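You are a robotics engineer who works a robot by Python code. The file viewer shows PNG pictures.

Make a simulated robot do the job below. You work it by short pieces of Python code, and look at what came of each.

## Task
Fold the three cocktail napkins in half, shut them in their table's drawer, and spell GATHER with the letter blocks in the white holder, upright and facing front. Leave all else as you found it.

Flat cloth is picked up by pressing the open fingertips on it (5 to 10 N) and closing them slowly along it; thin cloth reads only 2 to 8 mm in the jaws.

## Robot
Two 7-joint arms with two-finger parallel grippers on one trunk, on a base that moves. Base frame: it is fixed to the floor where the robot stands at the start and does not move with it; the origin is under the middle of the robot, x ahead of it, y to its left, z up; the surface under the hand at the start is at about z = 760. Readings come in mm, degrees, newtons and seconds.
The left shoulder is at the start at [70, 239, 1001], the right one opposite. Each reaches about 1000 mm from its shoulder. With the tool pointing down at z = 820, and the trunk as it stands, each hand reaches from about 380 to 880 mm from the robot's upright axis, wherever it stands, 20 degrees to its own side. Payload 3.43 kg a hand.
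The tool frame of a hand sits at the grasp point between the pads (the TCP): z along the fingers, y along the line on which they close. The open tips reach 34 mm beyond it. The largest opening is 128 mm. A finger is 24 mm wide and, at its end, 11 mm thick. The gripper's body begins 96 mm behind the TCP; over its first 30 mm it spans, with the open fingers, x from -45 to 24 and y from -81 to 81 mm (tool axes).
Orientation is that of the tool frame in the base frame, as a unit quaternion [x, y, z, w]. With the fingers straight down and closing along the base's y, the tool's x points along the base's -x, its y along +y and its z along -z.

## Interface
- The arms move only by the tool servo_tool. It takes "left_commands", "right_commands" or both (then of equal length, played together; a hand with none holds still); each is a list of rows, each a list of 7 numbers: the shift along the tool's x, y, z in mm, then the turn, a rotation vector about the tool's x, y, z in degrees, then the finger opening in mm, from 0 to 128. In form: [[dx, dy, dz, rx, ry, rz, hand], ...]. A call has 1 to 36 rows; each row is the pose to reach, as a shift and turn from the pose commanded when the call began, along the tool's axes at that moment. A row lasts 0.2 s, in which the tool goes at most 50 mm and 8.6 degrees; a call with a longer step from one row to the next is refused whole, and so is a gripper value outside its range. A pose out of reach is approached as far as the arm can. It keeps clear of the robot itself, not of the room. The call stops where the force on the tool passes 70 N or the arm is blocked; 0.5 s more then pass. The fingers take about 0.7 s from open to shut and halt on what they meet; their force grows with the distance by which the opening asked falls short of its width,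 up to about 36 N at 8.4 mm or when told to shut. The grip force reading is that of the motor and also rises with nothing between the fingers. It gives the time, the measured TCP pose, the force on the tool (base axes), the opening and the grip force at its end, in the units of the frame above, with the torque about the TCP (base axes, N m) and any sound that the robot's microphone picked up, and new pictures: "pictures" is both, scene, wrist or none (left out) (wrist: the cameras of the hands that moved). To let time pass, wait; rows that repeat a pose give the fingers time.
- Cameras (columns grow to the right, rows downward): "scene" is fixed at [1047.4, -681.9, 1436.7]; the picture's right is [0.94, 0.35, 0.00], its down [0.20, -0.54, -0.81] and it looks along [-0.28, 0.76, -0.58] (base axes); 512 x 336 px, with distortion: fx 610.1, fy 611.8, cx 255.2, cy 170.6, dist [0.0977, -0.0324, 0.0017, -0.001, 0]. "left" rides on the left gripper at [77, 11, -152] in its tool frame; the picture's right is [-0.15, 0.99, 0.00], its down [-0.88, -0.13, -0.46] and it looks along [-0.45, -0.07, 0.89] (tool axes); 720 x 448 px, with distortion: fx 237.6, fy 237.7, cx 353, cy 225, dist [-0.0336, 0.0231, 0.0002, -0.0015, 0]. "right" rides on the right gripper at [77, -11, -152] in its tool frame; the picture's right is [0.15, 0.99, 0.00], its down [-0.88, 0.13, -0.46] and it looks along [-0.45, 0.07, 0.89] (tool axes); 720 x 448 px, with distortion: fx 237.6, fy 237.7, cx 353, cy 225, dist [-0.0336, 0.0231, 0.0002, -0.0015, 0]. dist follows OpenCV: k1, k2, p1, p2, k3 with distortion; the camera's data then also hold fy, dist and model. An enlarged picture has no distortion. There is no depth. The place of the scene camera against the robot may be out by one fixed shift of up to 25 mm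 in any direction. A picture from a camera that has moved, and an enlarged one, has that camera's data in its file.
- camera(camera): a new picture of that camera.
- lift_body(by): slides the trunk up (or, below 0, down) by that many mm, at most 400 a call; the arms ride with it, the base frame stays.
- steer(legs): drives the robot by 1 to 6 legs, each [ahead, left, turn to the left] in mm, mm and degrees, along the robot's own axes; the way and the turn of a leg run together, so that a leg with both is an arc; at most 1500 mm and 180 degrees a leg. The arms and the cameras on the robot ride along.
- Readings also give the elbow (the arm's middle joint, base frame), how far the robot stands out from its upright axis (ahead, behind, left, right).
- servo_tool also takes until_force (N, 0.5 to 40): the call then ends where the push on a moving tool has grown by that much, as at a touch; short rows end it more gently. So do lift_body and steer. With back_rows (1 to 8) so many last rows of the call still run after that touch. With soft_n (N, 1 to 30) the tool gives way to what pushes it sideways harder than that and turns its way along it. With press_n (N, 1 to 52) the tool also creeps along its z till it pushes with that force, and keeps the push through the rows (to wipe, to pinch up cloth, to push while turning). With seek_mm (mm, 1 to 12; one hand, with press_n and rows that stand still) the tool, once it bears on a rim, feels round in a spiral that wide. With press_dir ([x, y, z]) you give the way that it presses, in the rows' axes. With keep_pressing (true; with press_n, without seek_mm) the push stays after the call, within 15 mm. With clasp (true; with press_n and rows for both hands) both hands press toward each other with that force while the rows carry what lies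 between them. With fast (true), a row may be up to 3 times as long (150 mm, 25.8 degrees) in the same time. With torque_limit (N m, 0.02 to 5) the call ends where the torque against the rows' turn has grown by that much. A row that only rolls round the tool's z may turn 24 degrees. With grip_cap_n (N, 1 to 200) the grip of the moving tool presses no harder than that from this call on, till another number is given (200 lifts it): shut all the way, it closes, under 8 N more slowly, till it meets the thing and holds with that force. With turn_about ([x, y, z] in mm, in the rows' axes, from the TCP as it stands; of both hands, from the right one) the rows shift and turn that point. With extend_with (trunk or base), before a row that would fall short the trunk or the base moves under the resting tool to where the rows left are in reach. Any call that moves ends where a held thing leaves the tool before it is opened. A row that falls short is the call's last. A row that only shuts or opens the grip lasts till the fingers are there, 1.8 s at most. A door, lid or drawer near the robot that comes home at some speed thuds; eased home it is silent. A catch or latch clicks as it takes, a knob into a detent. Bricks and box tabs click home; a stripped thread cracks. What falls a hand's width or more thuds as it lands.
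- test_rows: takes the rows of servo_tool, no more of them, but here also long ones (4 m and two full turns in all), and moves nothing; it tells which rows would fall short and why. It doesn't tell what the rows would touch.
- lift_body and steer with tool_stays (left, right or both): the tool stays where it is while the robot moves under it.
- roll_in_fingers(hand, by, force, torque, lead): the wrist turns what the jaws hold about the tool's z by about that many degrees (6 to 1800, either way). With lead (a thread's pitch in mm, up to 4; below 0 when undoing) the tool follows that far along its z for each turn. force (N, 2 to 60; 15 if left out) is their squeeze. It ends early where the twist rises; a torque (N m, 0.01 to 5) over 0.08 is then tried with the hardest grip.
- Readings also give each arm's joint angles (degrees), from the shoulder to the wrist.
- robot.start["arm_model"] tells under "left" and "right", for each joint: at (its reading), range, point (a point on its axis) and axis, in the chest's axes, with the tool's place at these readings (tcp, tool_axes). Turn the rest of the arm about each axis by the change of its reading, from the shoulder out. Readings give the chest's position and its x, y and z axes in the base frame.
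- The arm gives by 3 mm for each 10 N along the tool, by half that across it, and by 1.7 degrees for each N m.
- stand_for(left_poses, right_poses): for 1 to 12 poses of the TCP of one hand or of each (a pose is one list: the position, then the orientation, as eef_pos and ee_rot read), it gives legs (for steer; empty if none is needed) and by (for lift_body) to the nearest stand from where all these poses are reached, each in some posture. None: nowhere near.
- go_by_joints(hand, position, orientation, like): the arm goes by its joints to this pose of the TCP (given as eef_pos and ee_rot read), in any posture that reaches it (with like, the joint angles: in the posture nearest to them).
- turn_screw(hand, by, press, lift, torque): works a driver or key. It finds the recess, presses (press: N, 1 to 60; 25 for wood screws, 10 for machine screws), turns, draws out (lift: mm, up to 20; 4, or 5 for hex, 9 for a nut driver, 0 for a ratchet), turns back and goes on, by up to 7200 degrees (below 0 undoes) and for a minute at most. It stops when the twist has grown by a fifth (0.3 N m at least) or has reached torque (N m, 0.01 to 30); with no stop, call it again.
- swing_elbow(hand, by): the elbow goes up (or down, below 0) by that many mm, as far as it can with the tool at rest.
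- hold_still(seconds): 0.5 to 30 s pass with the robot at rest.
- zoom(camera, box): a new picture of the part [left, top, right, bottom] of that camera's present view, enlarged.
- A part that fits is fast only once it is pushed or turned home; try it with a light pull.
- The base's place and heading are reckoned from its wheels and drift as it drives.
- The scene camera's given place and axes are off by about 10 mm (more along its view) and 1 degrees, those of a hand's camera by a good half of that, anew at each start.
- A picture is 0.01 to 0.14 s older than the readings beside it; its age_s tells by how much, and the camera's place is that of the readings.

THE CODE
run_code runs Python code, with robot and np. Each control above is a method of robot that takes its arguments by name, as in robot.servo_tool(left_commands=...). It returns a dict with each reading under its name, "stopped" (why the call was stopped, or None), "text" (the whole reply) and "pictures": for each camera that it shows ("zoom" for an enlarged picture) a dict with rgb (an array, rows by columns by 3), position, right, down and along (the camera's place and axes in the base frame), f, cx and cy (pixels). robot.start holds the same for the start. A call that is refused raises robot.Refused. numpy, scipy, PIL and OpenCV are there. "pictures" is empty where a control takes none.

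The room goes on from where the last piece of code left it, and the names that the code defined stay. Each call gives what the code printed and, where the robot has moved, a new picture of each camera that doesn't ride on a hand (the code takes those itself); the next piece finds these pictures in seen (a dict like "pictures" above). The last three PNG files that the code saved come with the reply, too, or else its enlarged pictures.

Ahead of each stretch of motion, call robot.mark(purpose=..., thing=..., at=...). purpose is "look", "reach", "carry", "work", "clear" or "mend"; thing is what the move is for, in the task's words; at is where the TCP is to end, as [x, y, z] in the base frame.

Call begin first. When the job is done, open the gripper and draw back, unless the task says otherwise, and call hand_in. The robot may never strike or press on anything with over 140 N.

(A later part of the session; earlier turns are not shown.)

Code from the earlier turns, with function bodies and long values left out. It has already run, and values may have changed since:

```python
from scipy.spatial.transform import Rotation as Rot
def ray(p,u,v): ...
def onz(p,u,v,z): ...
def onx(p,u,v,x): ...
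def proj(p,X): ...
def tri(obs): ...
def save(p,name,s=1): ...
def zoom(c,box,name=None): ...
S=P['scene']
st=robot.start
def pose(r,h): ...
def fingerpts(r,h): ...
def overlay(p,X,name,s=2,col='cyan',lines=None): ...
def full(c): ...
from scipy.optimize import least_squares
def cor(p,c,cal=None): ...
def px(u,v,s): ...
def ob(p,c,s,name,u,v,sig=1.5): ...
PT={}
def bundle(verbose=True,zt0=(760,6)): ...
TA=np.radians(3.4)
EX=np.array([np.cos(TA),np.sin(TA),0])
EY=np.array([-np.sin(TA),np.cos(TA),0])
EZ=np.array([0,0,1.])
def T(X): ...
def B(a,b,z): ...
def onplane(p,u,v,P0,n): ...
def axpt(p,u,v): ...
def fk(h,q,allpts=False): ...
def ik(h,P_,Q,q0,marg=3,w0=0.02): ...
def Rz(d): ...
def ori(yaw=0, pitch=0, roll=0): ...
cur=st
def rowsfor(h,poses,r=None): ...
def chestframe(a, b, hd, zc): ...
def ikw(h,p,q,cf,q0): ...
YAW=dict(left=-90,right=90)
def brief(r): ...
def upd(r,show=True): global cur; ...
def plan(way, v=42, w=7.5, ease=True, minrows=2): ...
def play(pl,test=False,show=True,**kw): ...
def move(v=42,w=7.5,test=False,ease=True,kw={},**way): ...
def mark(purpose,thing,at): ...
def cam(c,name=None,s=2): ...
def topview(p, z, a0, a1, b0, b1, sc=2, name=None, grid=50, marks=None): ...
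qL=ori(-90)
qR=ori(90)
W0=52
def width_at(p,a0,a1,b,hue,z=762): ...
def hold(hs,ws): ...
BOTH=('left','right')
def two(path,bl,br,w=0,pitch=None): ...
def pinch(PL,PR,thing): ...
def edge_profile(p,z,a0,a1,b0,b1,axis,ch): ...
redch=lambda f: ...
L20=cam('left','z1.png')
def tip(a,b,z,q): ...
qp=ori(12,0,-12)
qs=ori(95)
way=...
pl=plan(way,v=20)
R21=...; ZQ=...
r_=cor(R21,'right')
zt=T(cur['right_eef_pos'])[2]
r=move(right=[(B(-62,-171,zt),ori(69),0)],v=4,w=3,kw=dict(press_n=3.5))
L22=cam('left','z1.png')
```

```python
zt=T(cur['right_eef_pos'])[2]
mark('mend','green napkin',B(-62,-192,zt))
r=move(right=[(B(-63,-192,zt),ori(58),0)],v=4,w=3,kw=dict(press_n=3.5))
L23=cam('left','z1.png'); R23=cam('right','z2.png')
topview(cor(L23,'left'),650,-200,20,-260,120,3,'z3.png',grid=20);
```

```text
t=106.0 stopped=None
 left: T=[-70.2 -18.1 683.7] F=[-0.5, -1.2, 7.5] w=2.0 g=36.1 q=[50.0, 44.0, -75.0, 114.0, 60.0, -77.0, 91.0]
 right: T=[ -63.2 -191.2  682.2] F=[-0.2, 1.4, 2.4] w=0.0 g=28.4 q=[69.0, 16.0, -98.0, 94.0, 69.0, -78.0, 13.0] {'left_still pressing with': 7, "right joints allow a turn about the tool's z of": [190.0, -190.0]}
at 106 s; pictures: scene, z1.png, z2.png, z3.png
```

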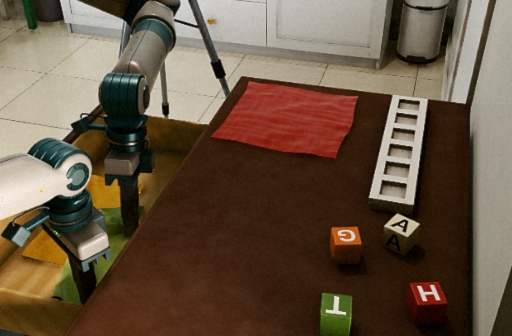

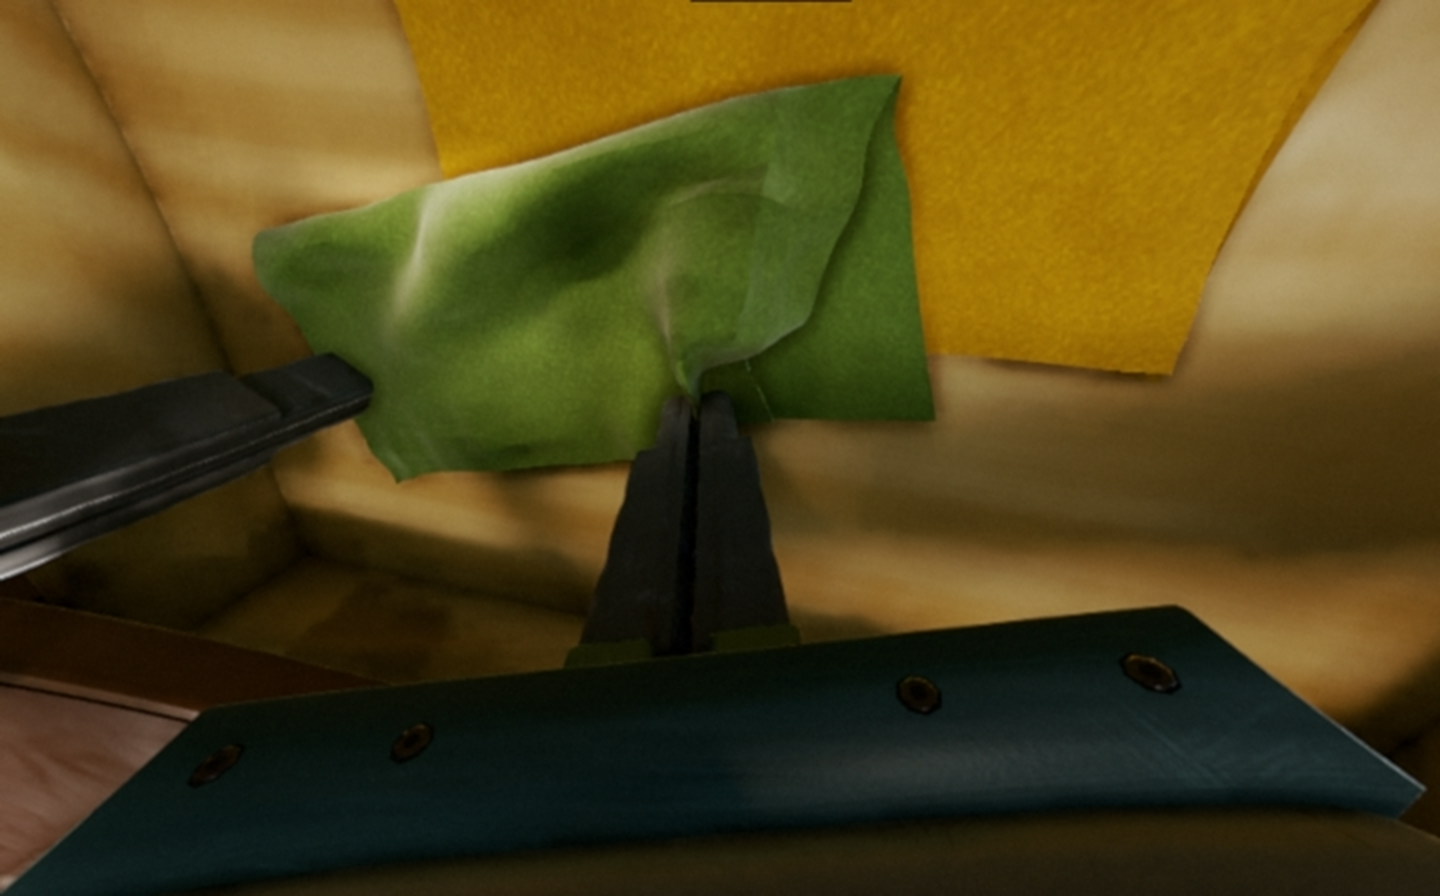

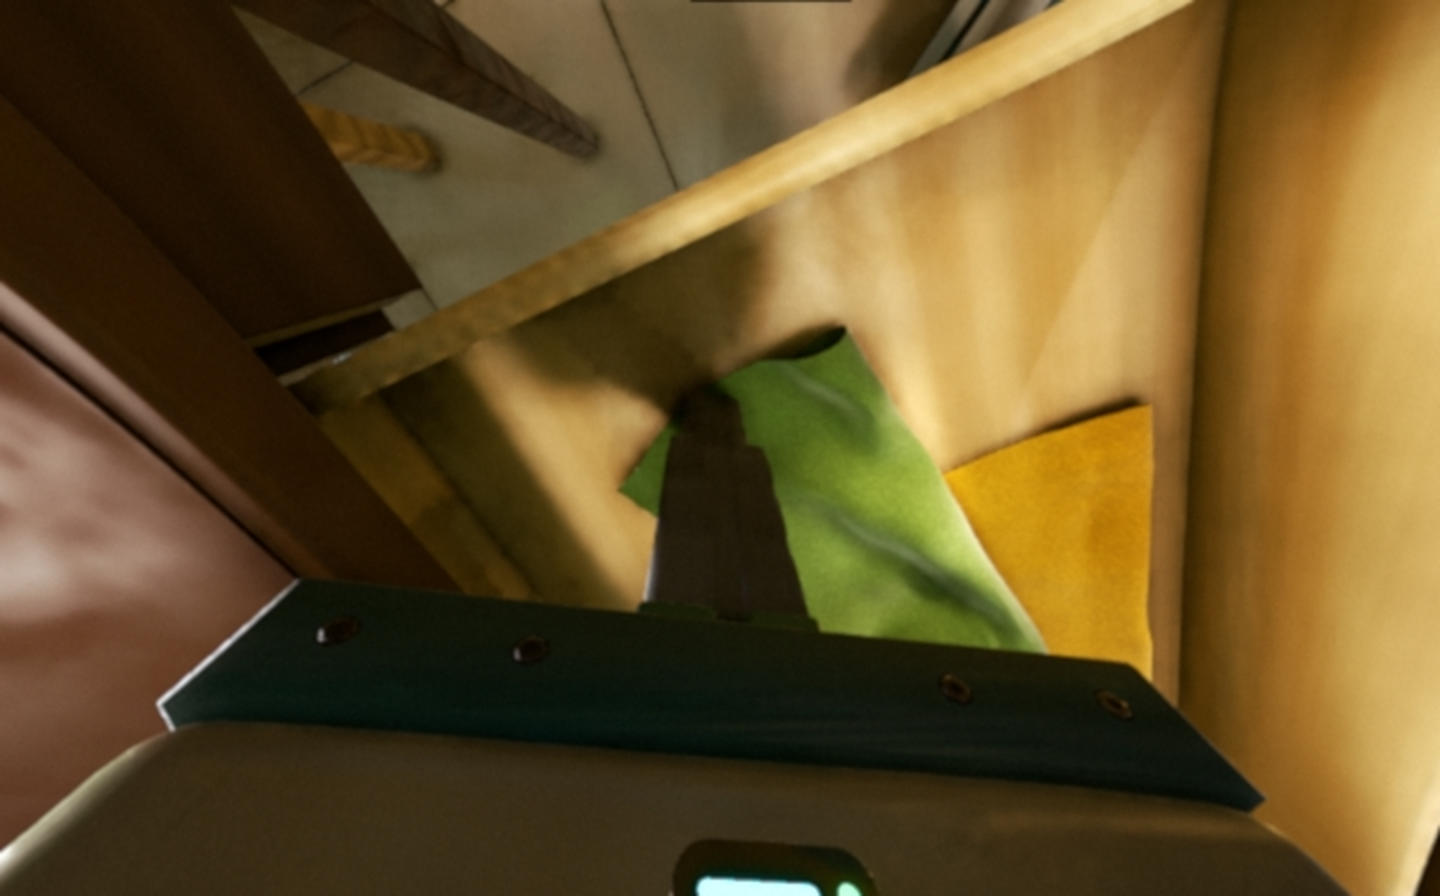

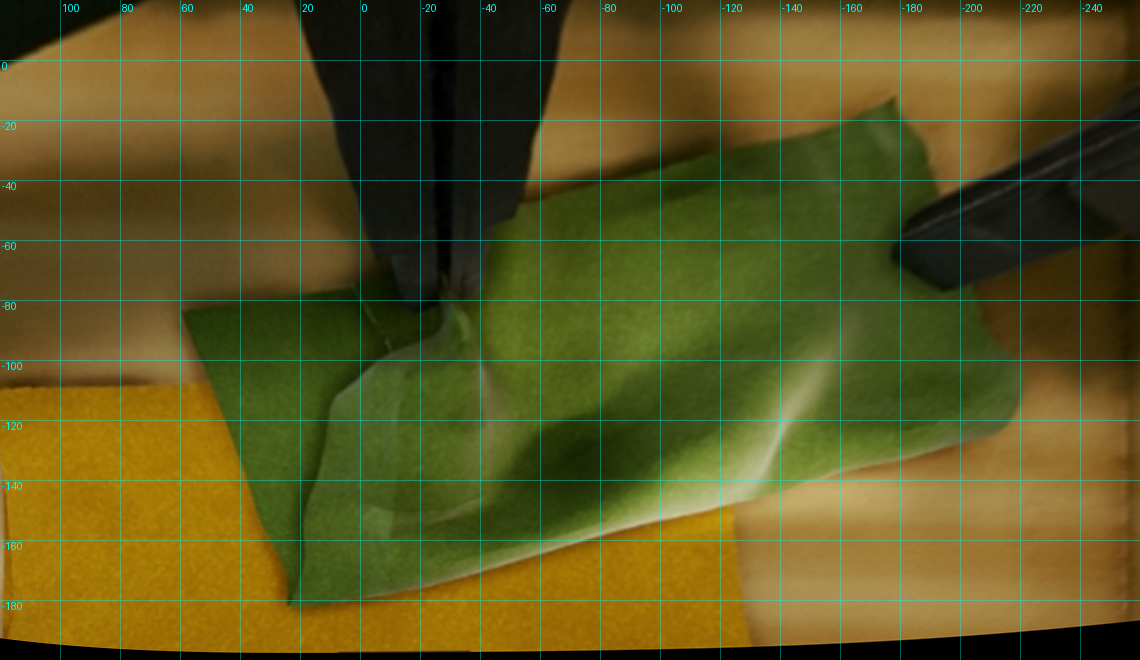

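```python
r=play(hold(['right'],[0]*3),press_n=8,keep_pressing=True,show=False)
p,q=pose(cur,'left'); u=-0.17*EX+0.985*EY
mark('mend','green napkin',p+27*u)
ws=[6,11,16,21,26,31,36,41,46,51,56]
pl={'left':[(p+(w-2)/2*(u*0.978+EZ*0.208),q,w) for w in ws]}
r=play(pl,press_n=3.5)
L24=cam('left','z1.png'); ZQ=zoom('scene',[0,110,200,320]); save(ZQ,'z2.png',2)
topview(cor(L24,'left'),650,-200,20,-260,120,3,'z3.png',grid=20);
```

```text
t=109.5 stopped=None
 left: T=[-74.8   6.5 689. ] F=[1.0, -3.7, 6.5] w=55.4 g=0.0 q=[49.0, 47.0, -75.0, 116.0, 61.0, -76.0, 89.0]
 right: T=[ -62.8 -191.9  682. ] F=[-1.2, 0.9, 9.2] w=0.0 g=28.2 q=[69.0, 16.0, -98.0, 94.0, 69.0, -78.0, 12.0] {'right_still pressing with': 8, "left joints allow a turn about the tool's z of": [290.0, -110.0]}
at 110 s; pictures: scene, z1.png, z2.png, z3.png
```

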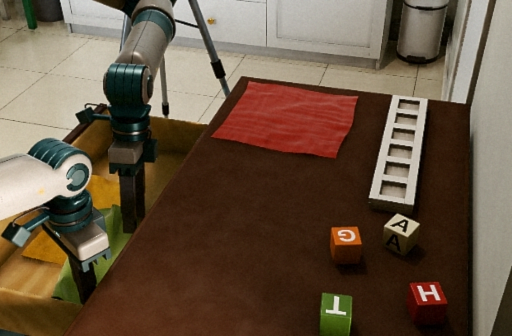

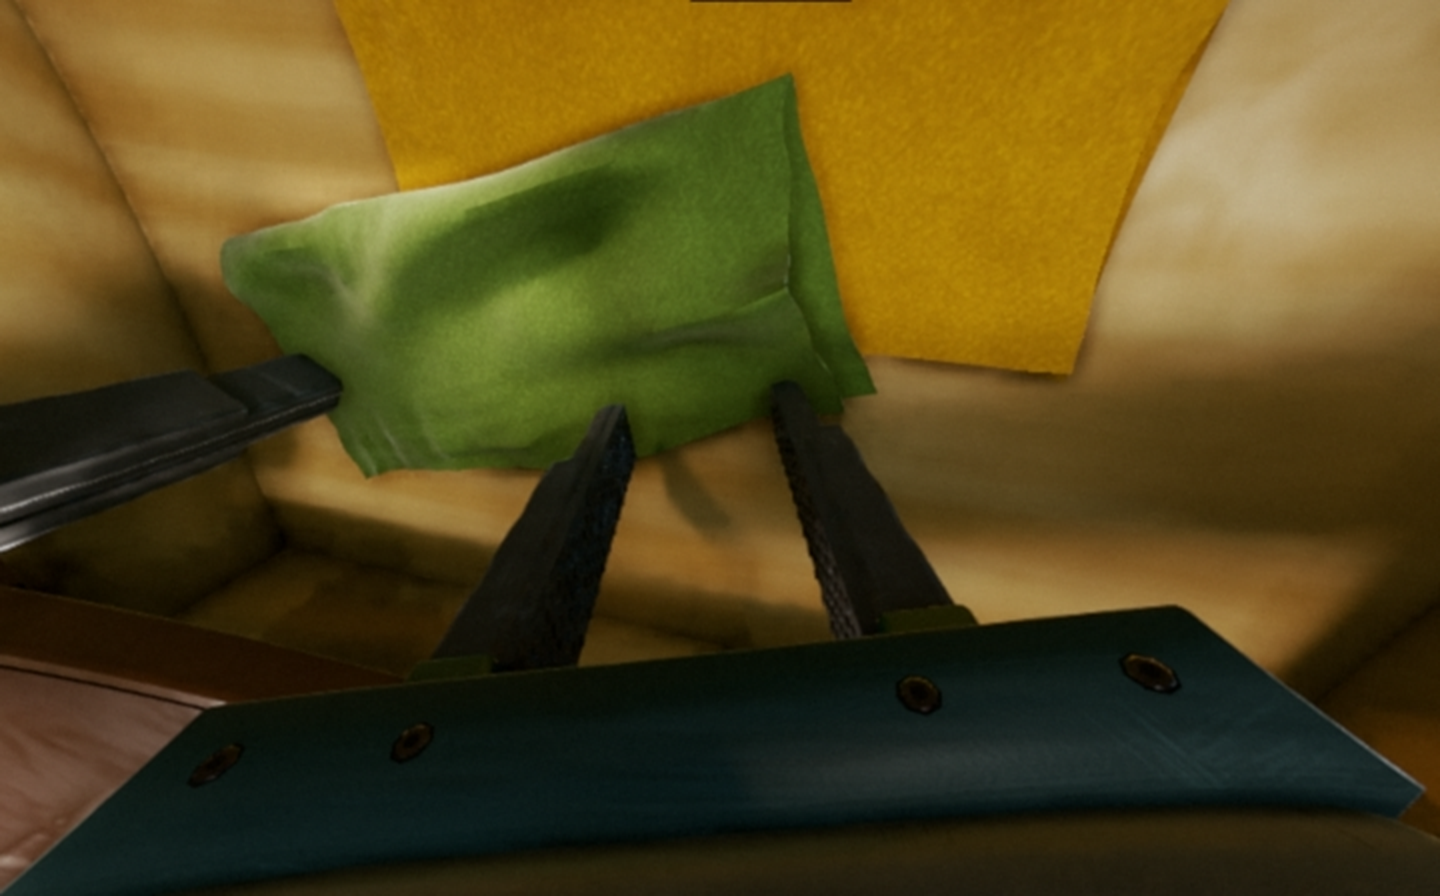

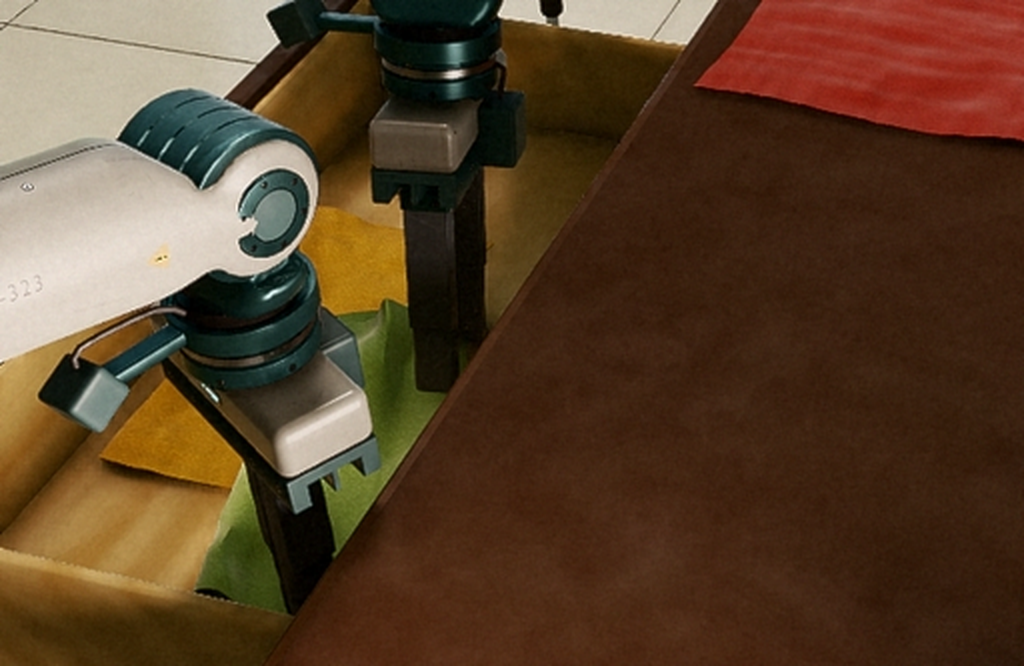

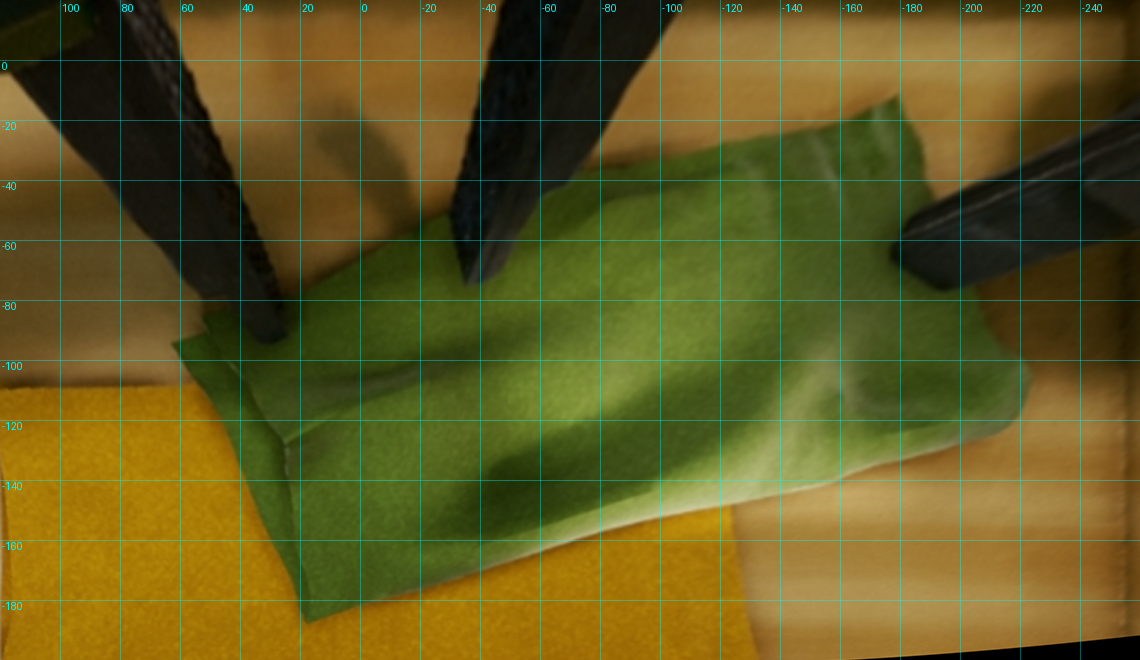

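```python
mark('clear','green napkin',B(-100,-170,830))
pL,qL_=pose(cur,'left'); pR,qR_=pose(cur,'right')
way=dict(left=[(pL+[0,0,25],qL_,56),(B(-85,25,780),ori(-15,0,-4),W0),(B(-90,40,835),ori(-45),W0)],right=[(pR+[0,0,25],qR_,0),(B(-80,-185,780),ori(72),30),(B(-90,-170,835),ori(85),W0)])
r=move(**way,v=30)
L25=cam('left','z1.png'); ZQ=zoom('scene',[0,160,190,330]); save(ZQ,'z2.png',2); R25=cam('right','z3.png')
```

```text
t=112.2 stopped=None
 left: T=[-89.5  42.4 832. ] F=[0.8, -0.6, -0.6] w=53.1 g=0.1 q=[69.0, 49.0, -78.0, 128.0, 76.0, -95.0, 43.0]
 right: T=[ -89.5 -169.5  831.9] F=[-0.2, 0.0, -0.6] w=51.2 g=0.1 q=[82.0, 15.0, -93.0, 108.0, 81.0, -88.0, -3.0] {"left joints allow a turn about the tool's z of": [210.0, -130.0], "right joints allow a turn about the tool's z of": [180.0, -170.0]}
at 112 s; pictures: scene, z1.png, z2.png, z3.png
```

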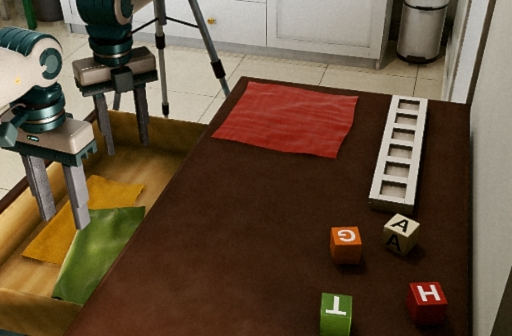

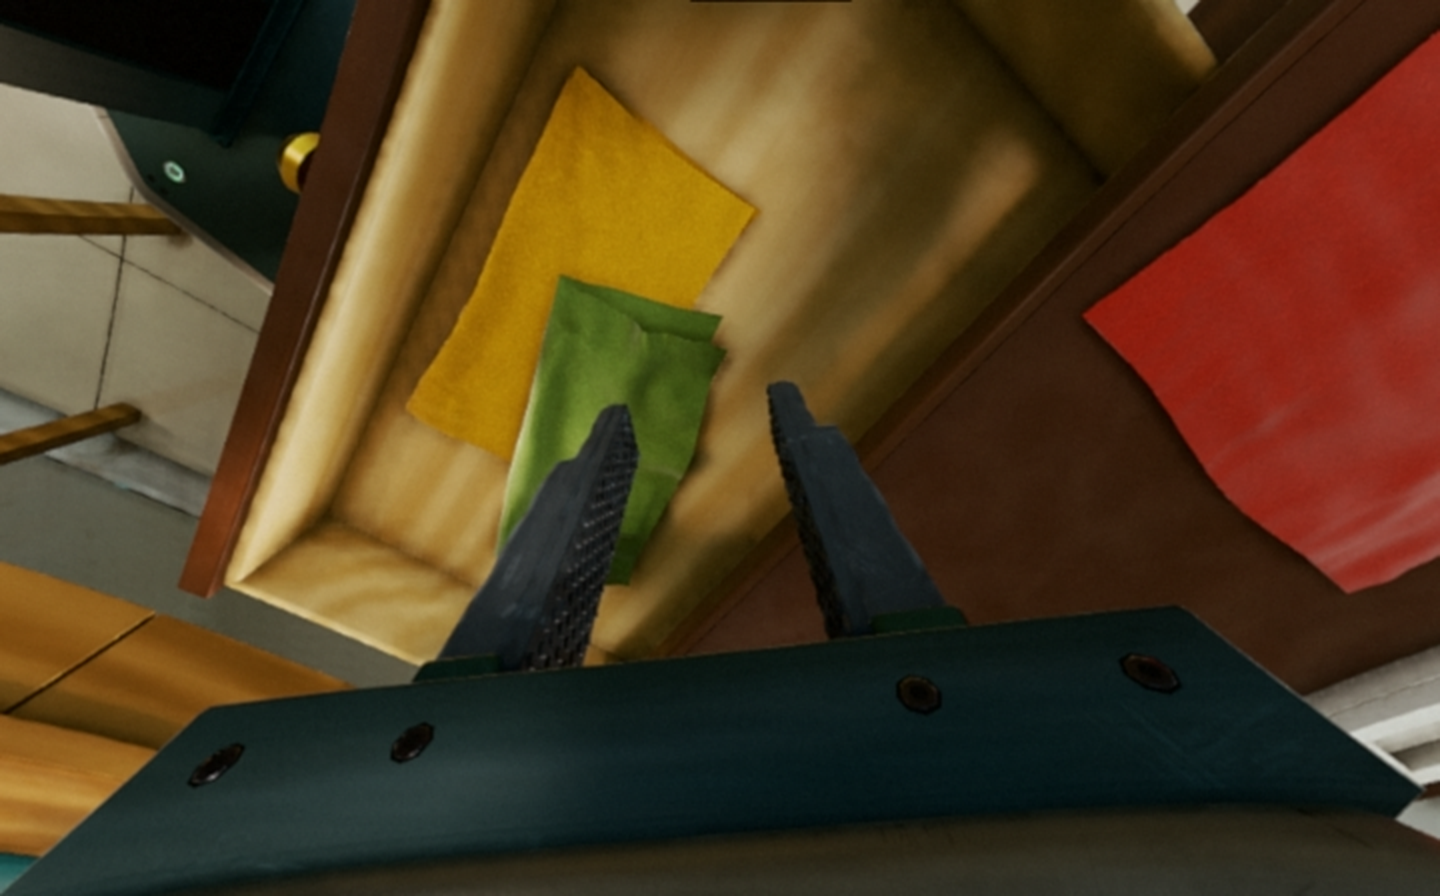

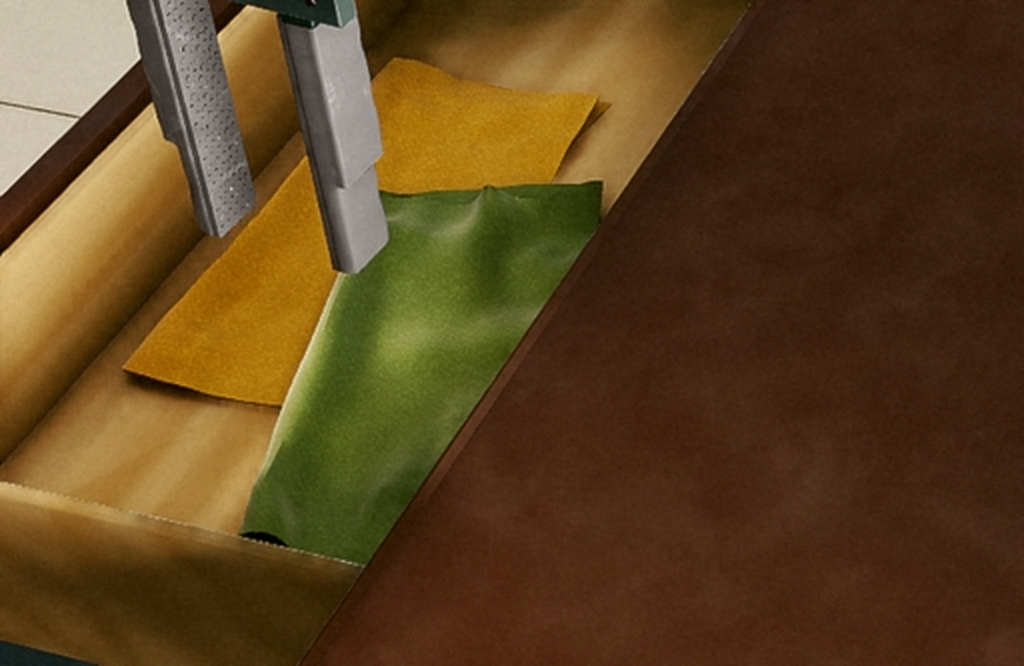

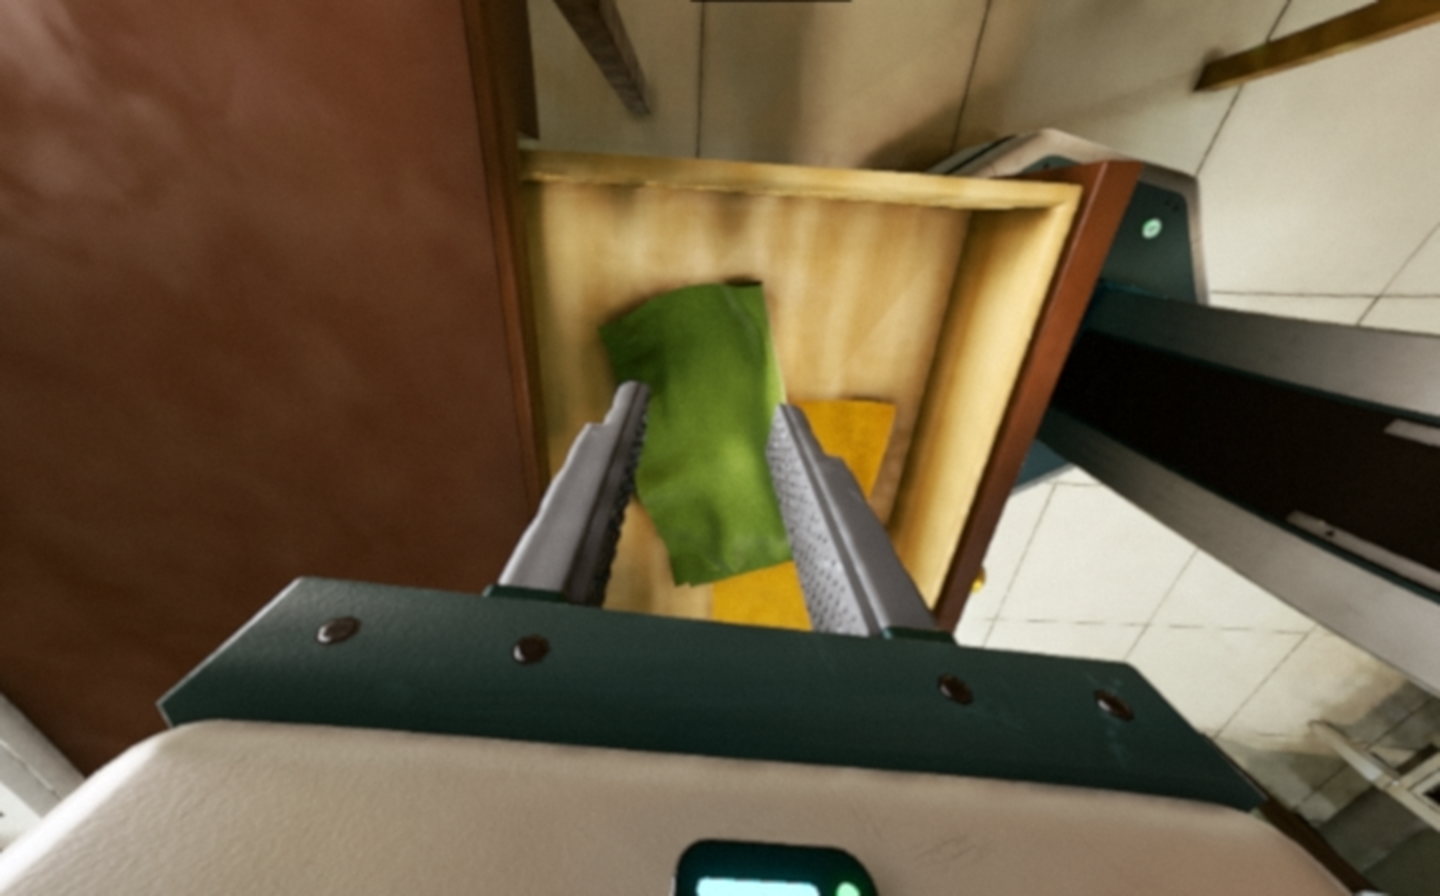

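```python
ZA=zoom('left',[230,120,390,300]); ZB=zoom('right',[270,125,430,305])
topview(cor(ZA,'left'),651,-210,20,-250,100,3,'z1.png',grid=20); topview(cor(ZB,'right'),651,-210,20,-250,100,3,'z2.png',grid=20)
ZC_=zoom('right',[285,130,395,190],'z3.png')
```

```text
at 112 s; pictures: z1.png, z2.png, z3.png
```

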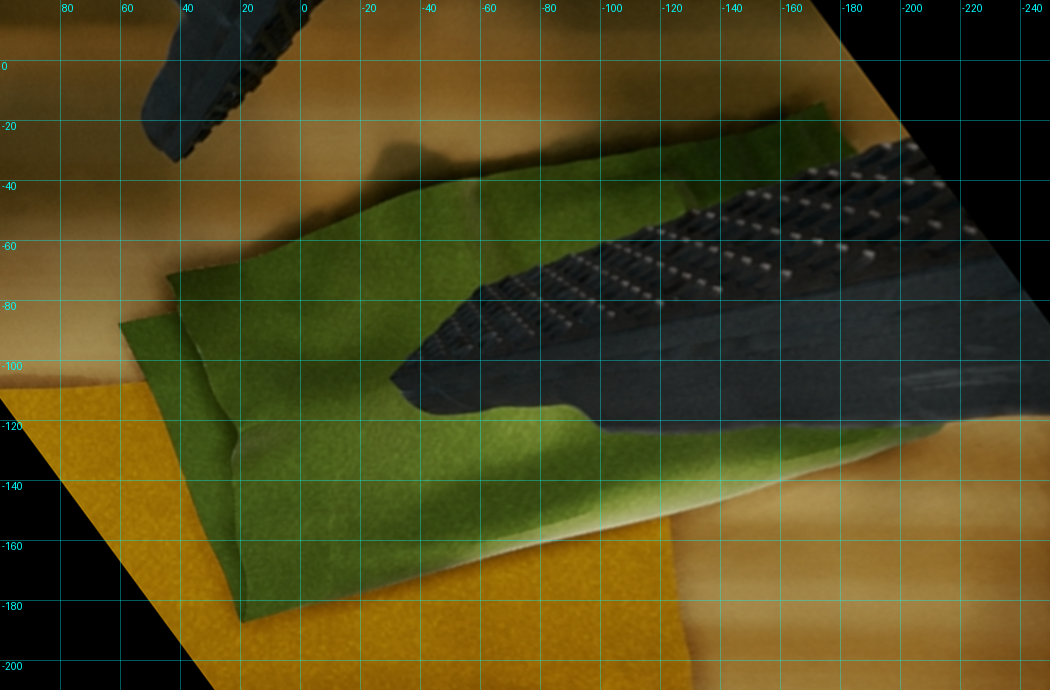

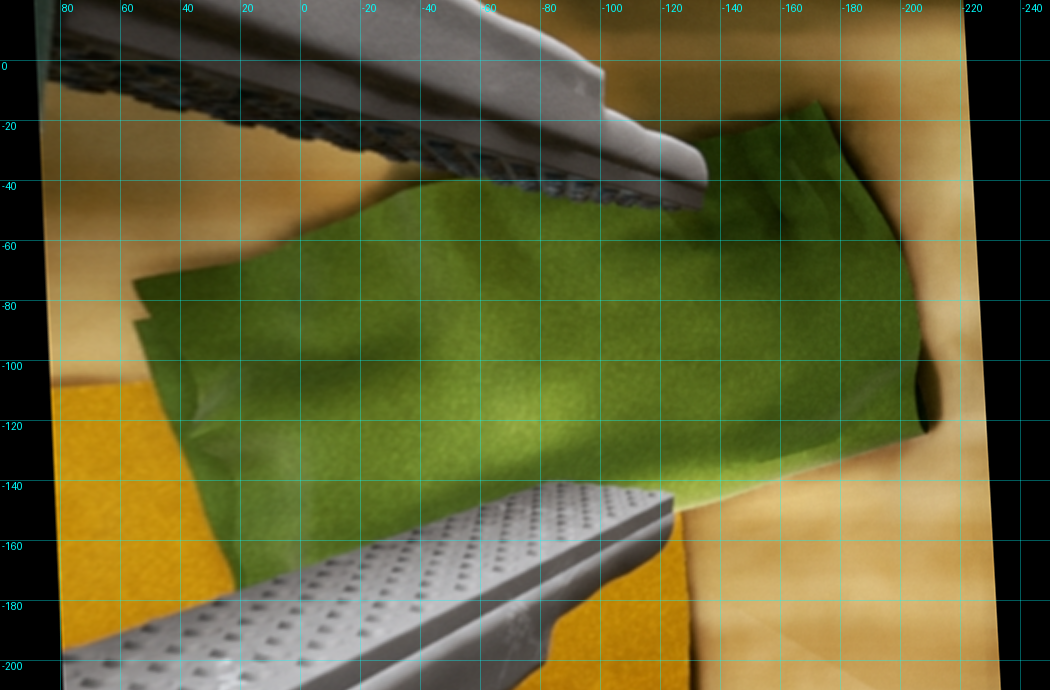

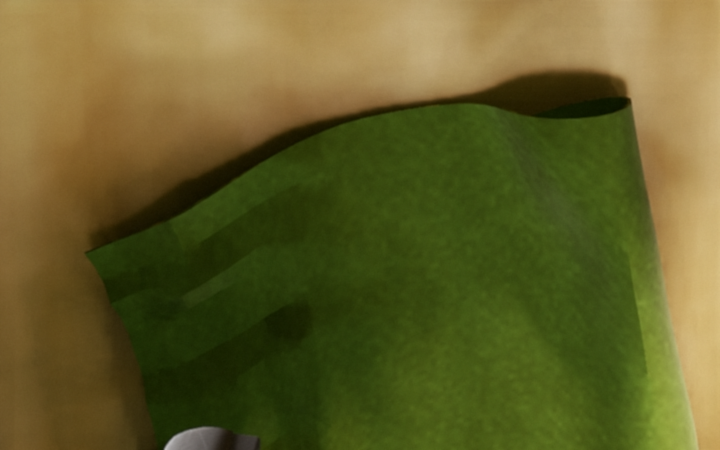

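```python
s_=cor(S,'scene'); feet=[B(-522.4,459,10),B(-523,1082,10),B(12.7,779.7,10)]; cen=np.mean(feet,0)
legs=[]
for f,uv in zip(feet,[(257,10),(318,10),(388,10)]):
    n=np.cross(cen-f,EZ); X=onplane(s_,*px(*uv,2),f,n); dirn=(X-f)/(X-f)[2]; legs.append((f,dirn)); print(T(X),'at z1000',T(f+dirn*990),'apex z',np.linalg.norm((cen-f)[:2])/np.linalg.norm(dirn[:2]))
def legdist(X): return min(np.linalg.norm(np.cross(X-f,d))/np.linalg.norm(d) for f,d in legs)
print('base now',T([*cur['robot x, y, heading'][:2],0]),cur['robot x, y, heading'])
for a,b,hd in[(-590,70,8),(-570,40,8),(-560,20,9)]:
    cf=chestframe(a,b,hd,1150); print(a,b,hd)
    for h,pb,lb in(('left',380,215),('right',198,34)):
        q=np.array(cur[h+'_joint angles'])
        for pa,pb_,pz in [(152,pb,795),(152,pb,935),(-20,lb,800),(-140,lb,695)]:
            q,e=ikw(h,B(pa,pb_,pz),ori(YAW[h]),cf,q); el=cf[0]+cf[1]@fk(h,q,True)[2][3]; print('  ',h,q.round(),round(e,1),T(el),round(legdist(el)))
```

```text
[-396.5  681.3  804.4] at z1000 [-365.5  736.  1000. ] apex z 1124.0849583822564
[-378.   831.9  753.1] at z1000 [-329.9  748.8 1000. ] apex z 916.3719214225302
[-243.1  775.3  787.1] at z1000 [-313.2  774.1 1000. ] apex z 1084.1562585236868
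base now [-591.6  -85.8    0. ] [11.8, -13.4, -7.9]
-590 70 8
   left [ 77.  19. -81.  51.  78. -86. -67.] 0.0 [-168.2  484.1 1063. ] 266
   left [ 87.  21. -79.  55.  82. -97. -64.] 0.0 [-163.8  496.  1136.3] 233
   left [ 72.  23. -82.  98.  74. -93. -25.] 0.0 [-189.1  507.7 1028.5] 250
   left [ 59.  28. -88. 114.  60. -89. -13.] 0.0 [-242.   536.6  953.5] 226
   right [ 80.  -3. -90.  40.  84. -83. -38.] 0.0 [ -79.3  -44.3 1077.7] 751
   right [ 90.  -1. -87.  45.  88. -93. -35.] 0.0 [ -69.7  -57.  1156.3] 737
   right [ 77.  31. -91. 106.  78. -86.  -6.] 0.0 [ -89.3 -295.5 1066.9] 982
   right [ 65.  31. -97. 119.  61. -83.   9.] 0.0 [-117.2 -299.1  984.8] 1009
-570 40 8
   left [ 76.  25. -81.  58.  78. -86. -65.] 0.0 [-166.3  490.2 1061.5] 263
   left [ 86.  26. -79.  61.  83. -97. -63.] 0.0 [-161.8  500.6 1133.7] 231
   left [ 71.  28. -82. 103.  74. -93. -24.] 0.0 [-187.1  508.9 1028.6] 250
   left [ 58.  33. -88. 118.  60. -89. -13.] 0.0 [-243.4  536.   955.8] 226
   right [ 80.  -5. -91.  42.  83. -83. -35.] 0.0 [ -64.3  -57.8 1077. ] 767
   right [ 90.  -4. -87.  46.  88. -93. -32.] 0.0 [ -54.2  -69.6 1156. ] 752
   right [ 77.  27. -91. 107.  77. -87.  -2.] 0.0 [ -62.3 -300.4 1062.8] 993
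   right [ 65.  26. -98. 119.  61. -85.  13.] 0.0 [ -90.1 -297.3  976.8] 1015
-560 20 9
   left [ 76.  26. -81.  59.  78. -86. -67.] 0.0 [-168.3  484.2 1061.5] 267
   left [ 86.  27. -79.  62.  83. -97. -65.] 0.0 [-164.   494.4 1133.4] 235
   left [ 71.  29. -82. 105.  74. -93. -25.] 0.0 [-192.4  505.8 1029. ] 250
   left [ 58.  35. -88. 119.  59. -88. -15.] 0.0 [-251.4  533.1  957.7] 224
   right [ 80.  -6. -91.  43.  83. -83. -32.] 0.0 [ -53.6  -66.6 1076.7] 778
   right [ 90.  -4. -87.  47.  88. -93. -30.] 0.0 [ -43.3  -77.7 1155.7] 762
   right [ 77.  26. -91. 108.  77. -87.   1.] 0.0 [ -44.5 -302.3 1060.9] 999
   right [ 64.  24. -98. 119.  61. -86.  16.] 0.0 [ -72.4 -294.6  973.2] 1017
at 112 s; pictures: none, as the robot has not moved
```

```python
def basepose(r=None):
    x,y,h=(r or cur)['robot x, y, heading']; return np.array([x,y,0.]),Rz(h)
def leg_to(a,b,hd):
    p,Rb=basepose(); h0=cur['robot x, y, heading'][2]; h1=hd+np.degrees(TA); dh=h1-h0
    d=Rz(h0+dh/2).inv().apply(B(a,b,0)-p); k=1 if abs(dh)<1e-3 else np.radians(dh/2)/np.sin(np.radians(dh/2))
    return [float(d[0]*k),float(d[1]*k),float(dh)]
def pre(P_,q,a,b,hd):
    # pose to take now so that after driving to the stand it is (P_,q)
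    p,Rb=basepose(); R1=Rz(hd+np.degrees(TA)); M=Rb*R1.inv(); return p+M.apply(P_-B(a,b,0)),M*q
ST=(-575,50,8); PL=(155,379); PR=(150,198)
mark('reach','red napkin',B(*PR,835))
way=dict(left=[(*pre(B(*PL,835),qL,*ST),W0)],right=[(*pre(B(*PR,835),qR,*ST),W0)])
print([T(way[h][0][0]) for h in BOTH],leg_to(*ST))
pl=plan(way); r=play(pl,test=True)
if 'short' not in r['text']:
    r=play(pl); r=upd(robot.steer(legs=[leg_to(*ST)])); print(r['robot x, y, heading'],T(r['left_elbow']))
    L26=cam('left','z1.png'); R26=cam('right','z2.png')
```

```text
[array([206.1, -16.6, 835. ]), array([ 141.6, -185.8,  835. ])] [12.732561126098952, 136.8817626093231, 19.3]
10 rows: every row is in reach
t=115.6 stopped=None
 left: T=[206.2 -16.8 835.3] F=[0.2, -1.2, -0.7] w=53.1 g=0.0 q=[79.0, 25.0, -80.0, 60.0, 79.0, -89.0, -63.0]
 right: T=[ 141.7 -187.4  834.4] F=[-0.3, -0.2, -0.4] w=51.2 g=0.1 q=[83.0, -2.0, -89.0, 49.0, 84.0, -86.0, -32.0] {"left joints allow a turn about the tool's z of": [100.0, -240.0], "right joints allow a turn about the tool's z of": [200.0, -140.0]}
t=118.0 stopped=None
 left: T=[151.4 387.8 835.5] F=[0.5, -1.0, 0.0] w=53.1 g=0.1 q=[79.0, 25.0, -80.0, 60.0, 79.0, -90.0, -63.0]
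 right: T=[148.9 205.6 834.4] F=[-0.1, -0.6, 0.1] w=51.2 g=0.0 q=[83.0, -2.0, -89.0, 49.0, 84.0, -86.0, -32.0] 
[24.4, 126.8, 11.7] [-170.5  507.7 1083. ]
at 118 s; pictures: scene, z1.png, z2.png
```

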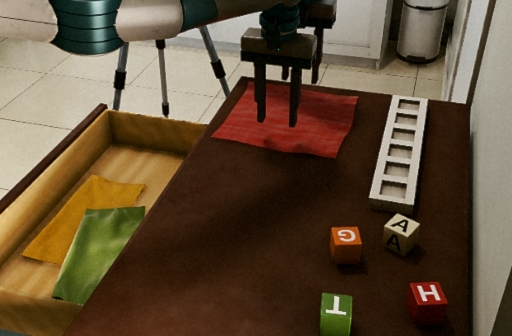

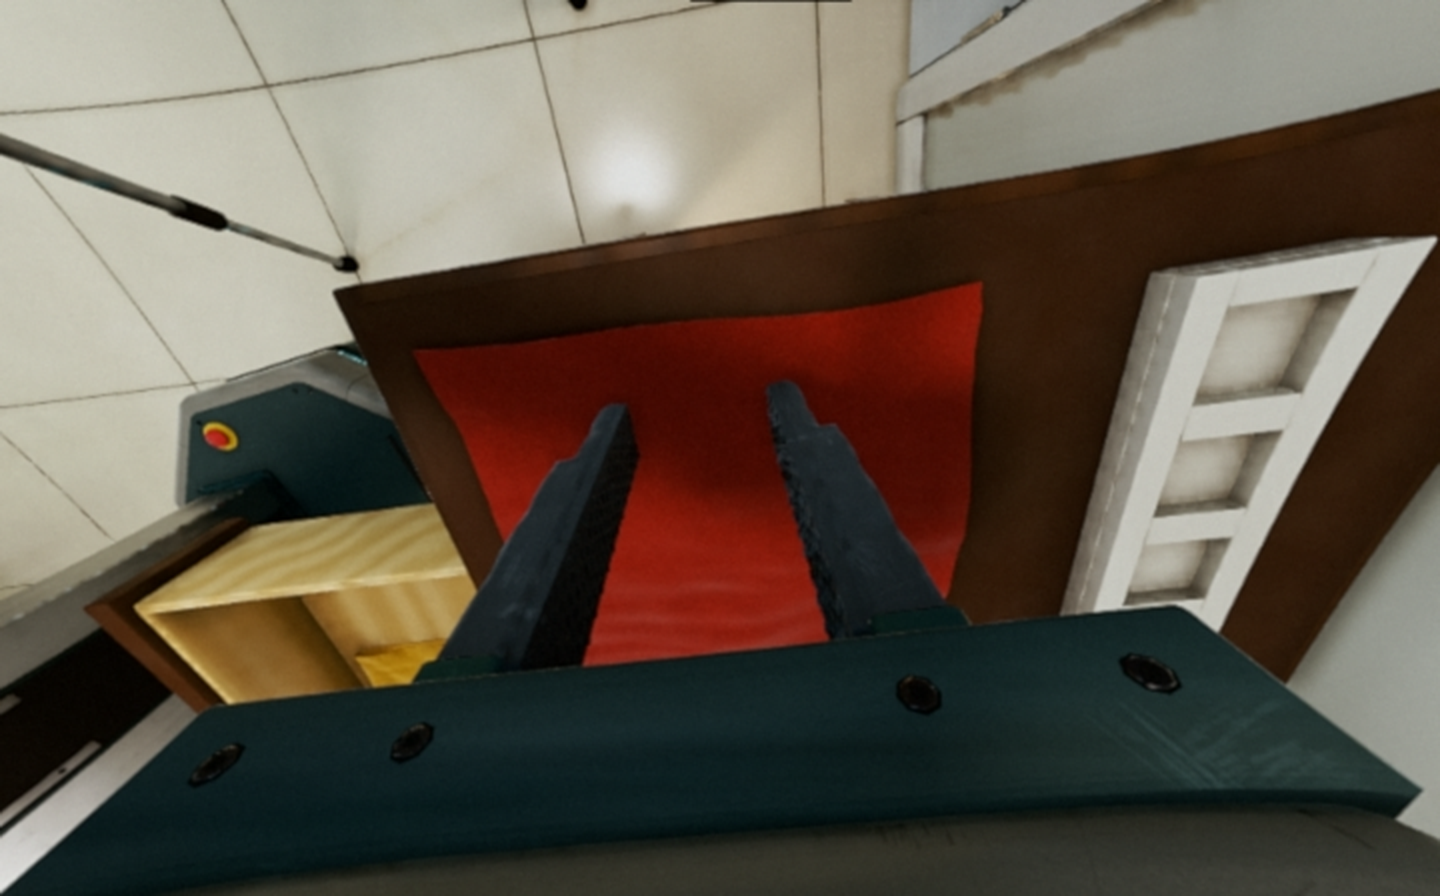

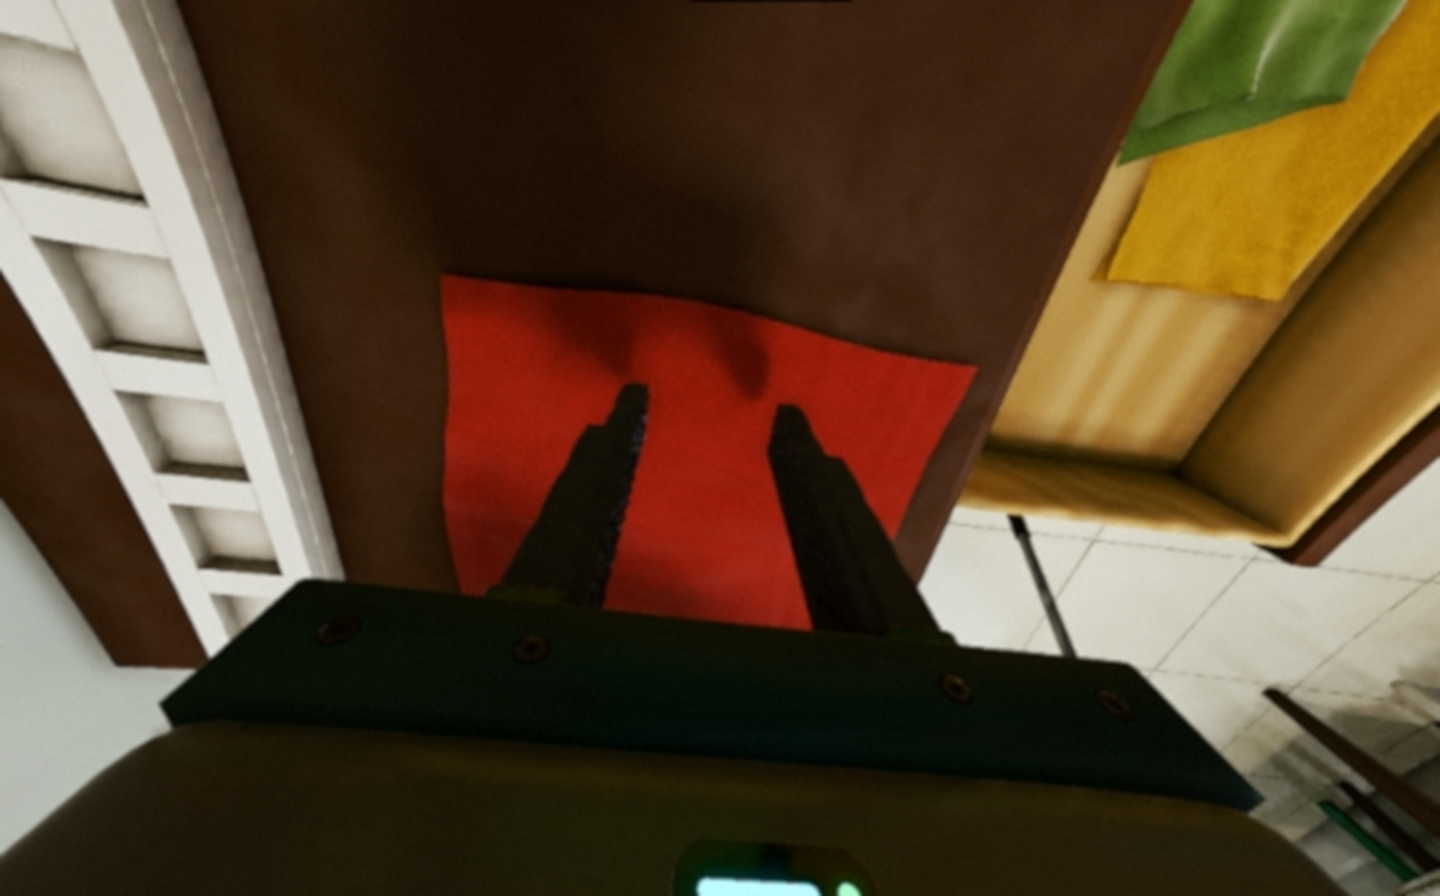

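```python
DR=[Rot.identity(),np.zeros(3)]   # odometry -> world
def pose(r,h): return DR[0].apply(np.array(r[h+'_eef_pos'],float))+DR[1],DR[0]*Rot.from_quat(r[h+'_ee_rot'])
def toworld(p,D=None):
    D=D or DR; q=dict(p); q['position']=D[0].apply(p['position'])+D[1]
    for k in('right','down','along'): q[k]=D[0].apply(p[k])
    return q
def cam(c,name=None,s=2):
    p=robot.camera(camera=c)['pictures'][c]
    if name: save(p,name,s)
    return p if c=='scene' else toworld(p)
def zoom(c,box,name=None):
    p=robot.zoom(camera=c,box=box)['pictures']['zoom']
    if name: save(p,name)
    return p if c=='scene' else toworld(p)
def mark(purpose,thing,at): robot.mark(purpose=purpose,thing=thing,at=[float(x) for x in DR[0].inv().apply(np.array(at,float)-DR[1])])
def brief(r):
    s=f"t={r['time_s']} stopped={r['stopped']}"
    for h in BOTH: s+=f"\n {h}: T={T(pose(r,h)[0])} F={r[h+'_ft_force']} w={r[h+'_width']} g={r[h+'_gripper_force']} q={np.round(r[h+'_joint angles']).astype(int).tolist()}"
    ex={k:v for k,v in r.items() if k not in st and 'joints allow' not in k and 'mean force' not in k}
    print(s,ex if ex else '')
def basepose(r=None):
    x,y,h=(r or cur)['robot x, y, heading']; return DR[0].apply([x,y,0.])+DR[1],DR[0]*Rz(h)
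def leg_to(a,b,hd):
    p,Rb=basepose(); h0=Rb.as_rotvec(degrees=True)[2]; h1=hd+np.degrees(TA); dh=h1-h0
    d=Rz(h0+dh/2).inv().apply(B(a,b,0)-p); k=1 if abs(dh)<1e-3 else np.radians(dh/2)/np.sin(np.radians(dh/2))
    return [float(d[0]*k),float(d[1]*k),float(dh)]
def reloc(obs,apply=True):
    # obs: (pic (uncorrected, world-converted), cam, u, v, world point)
    def D(x): c=B(150,150,0); R_=Rz(x[2]); return [R_,c-R_.apply(c)+[x[0],x[1],0]]
    def res(x): return np.concatenate([proj(cor(toworld(p,D(x)),c),X)[0]-[u,v] for p,c,u,v,X in obs]+[[x[2]*0.3]])
    s=least_squares(res,[0,0,0.]); print('shift',s.x.round(2).tolist(),'res px',s.fun.round(1))
    d=D(s.x)
    if apply: DR[1]=d[0].apply(DR[1])+d[1]; DR[0]=d[0]*DR[0]
    return d
d=reloc([(L26,'left',*px(414,351,2),PT['red_nl']),(L26,'left',*px(983,281,2),PT['red_fl']),(L26,'left',*px(333,291,2),PT['tab_nl']),(R26,'right',*px(441,274,2),PT['red_fr']),(R26,'right',*px(978,367,2),PT['red_nr'])])
L26=toworld(L26,d); R26=toworld(R26,d); brief(cur)
for b in (400,380,360): print(b,width_at(cor(L26,'left'),12,300,b,4))
for b in (180,198,220): print(b,width_at(cor(R26,'right'),12,300,b,4))
ZH1=zoom('left',[520,105,720,320]); ZH2=zoom('right',[0,0,190,335])
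```

```text
shift [3.13, -5.77, 0.08] res px [-0.6 -0.6  0.1 -2.8  0.3  0.9 -0.1 -2.8  0.8  0.7  0. ]
t=118.0 stopped=None
 left: T=[153.8 381.8 835.5] F=[0.5, -1.0, 0.0] w=53.1 g=0.1 q=[79, 25, -80, 60, 79, -90, -63]
 right: T=[151.6 199.6 834.4] F=[-0.1, -0.6, 0.1] w=51.2 g=0.0 q=[83, -2, -89, 49, 84, -86, -32] 
400 [ 28. 280. 154.]
380 [ 31.7 279.  155.3]
360 [ 31.3 279.  155.2]
180 [ 23.  276.7 149.8]
198 [ 25.7 276.3 151. ]
220 [ 28.7 277.3 153. ]
at 118 s; pictures: 170_zoom.png, 171_zoom.png
```

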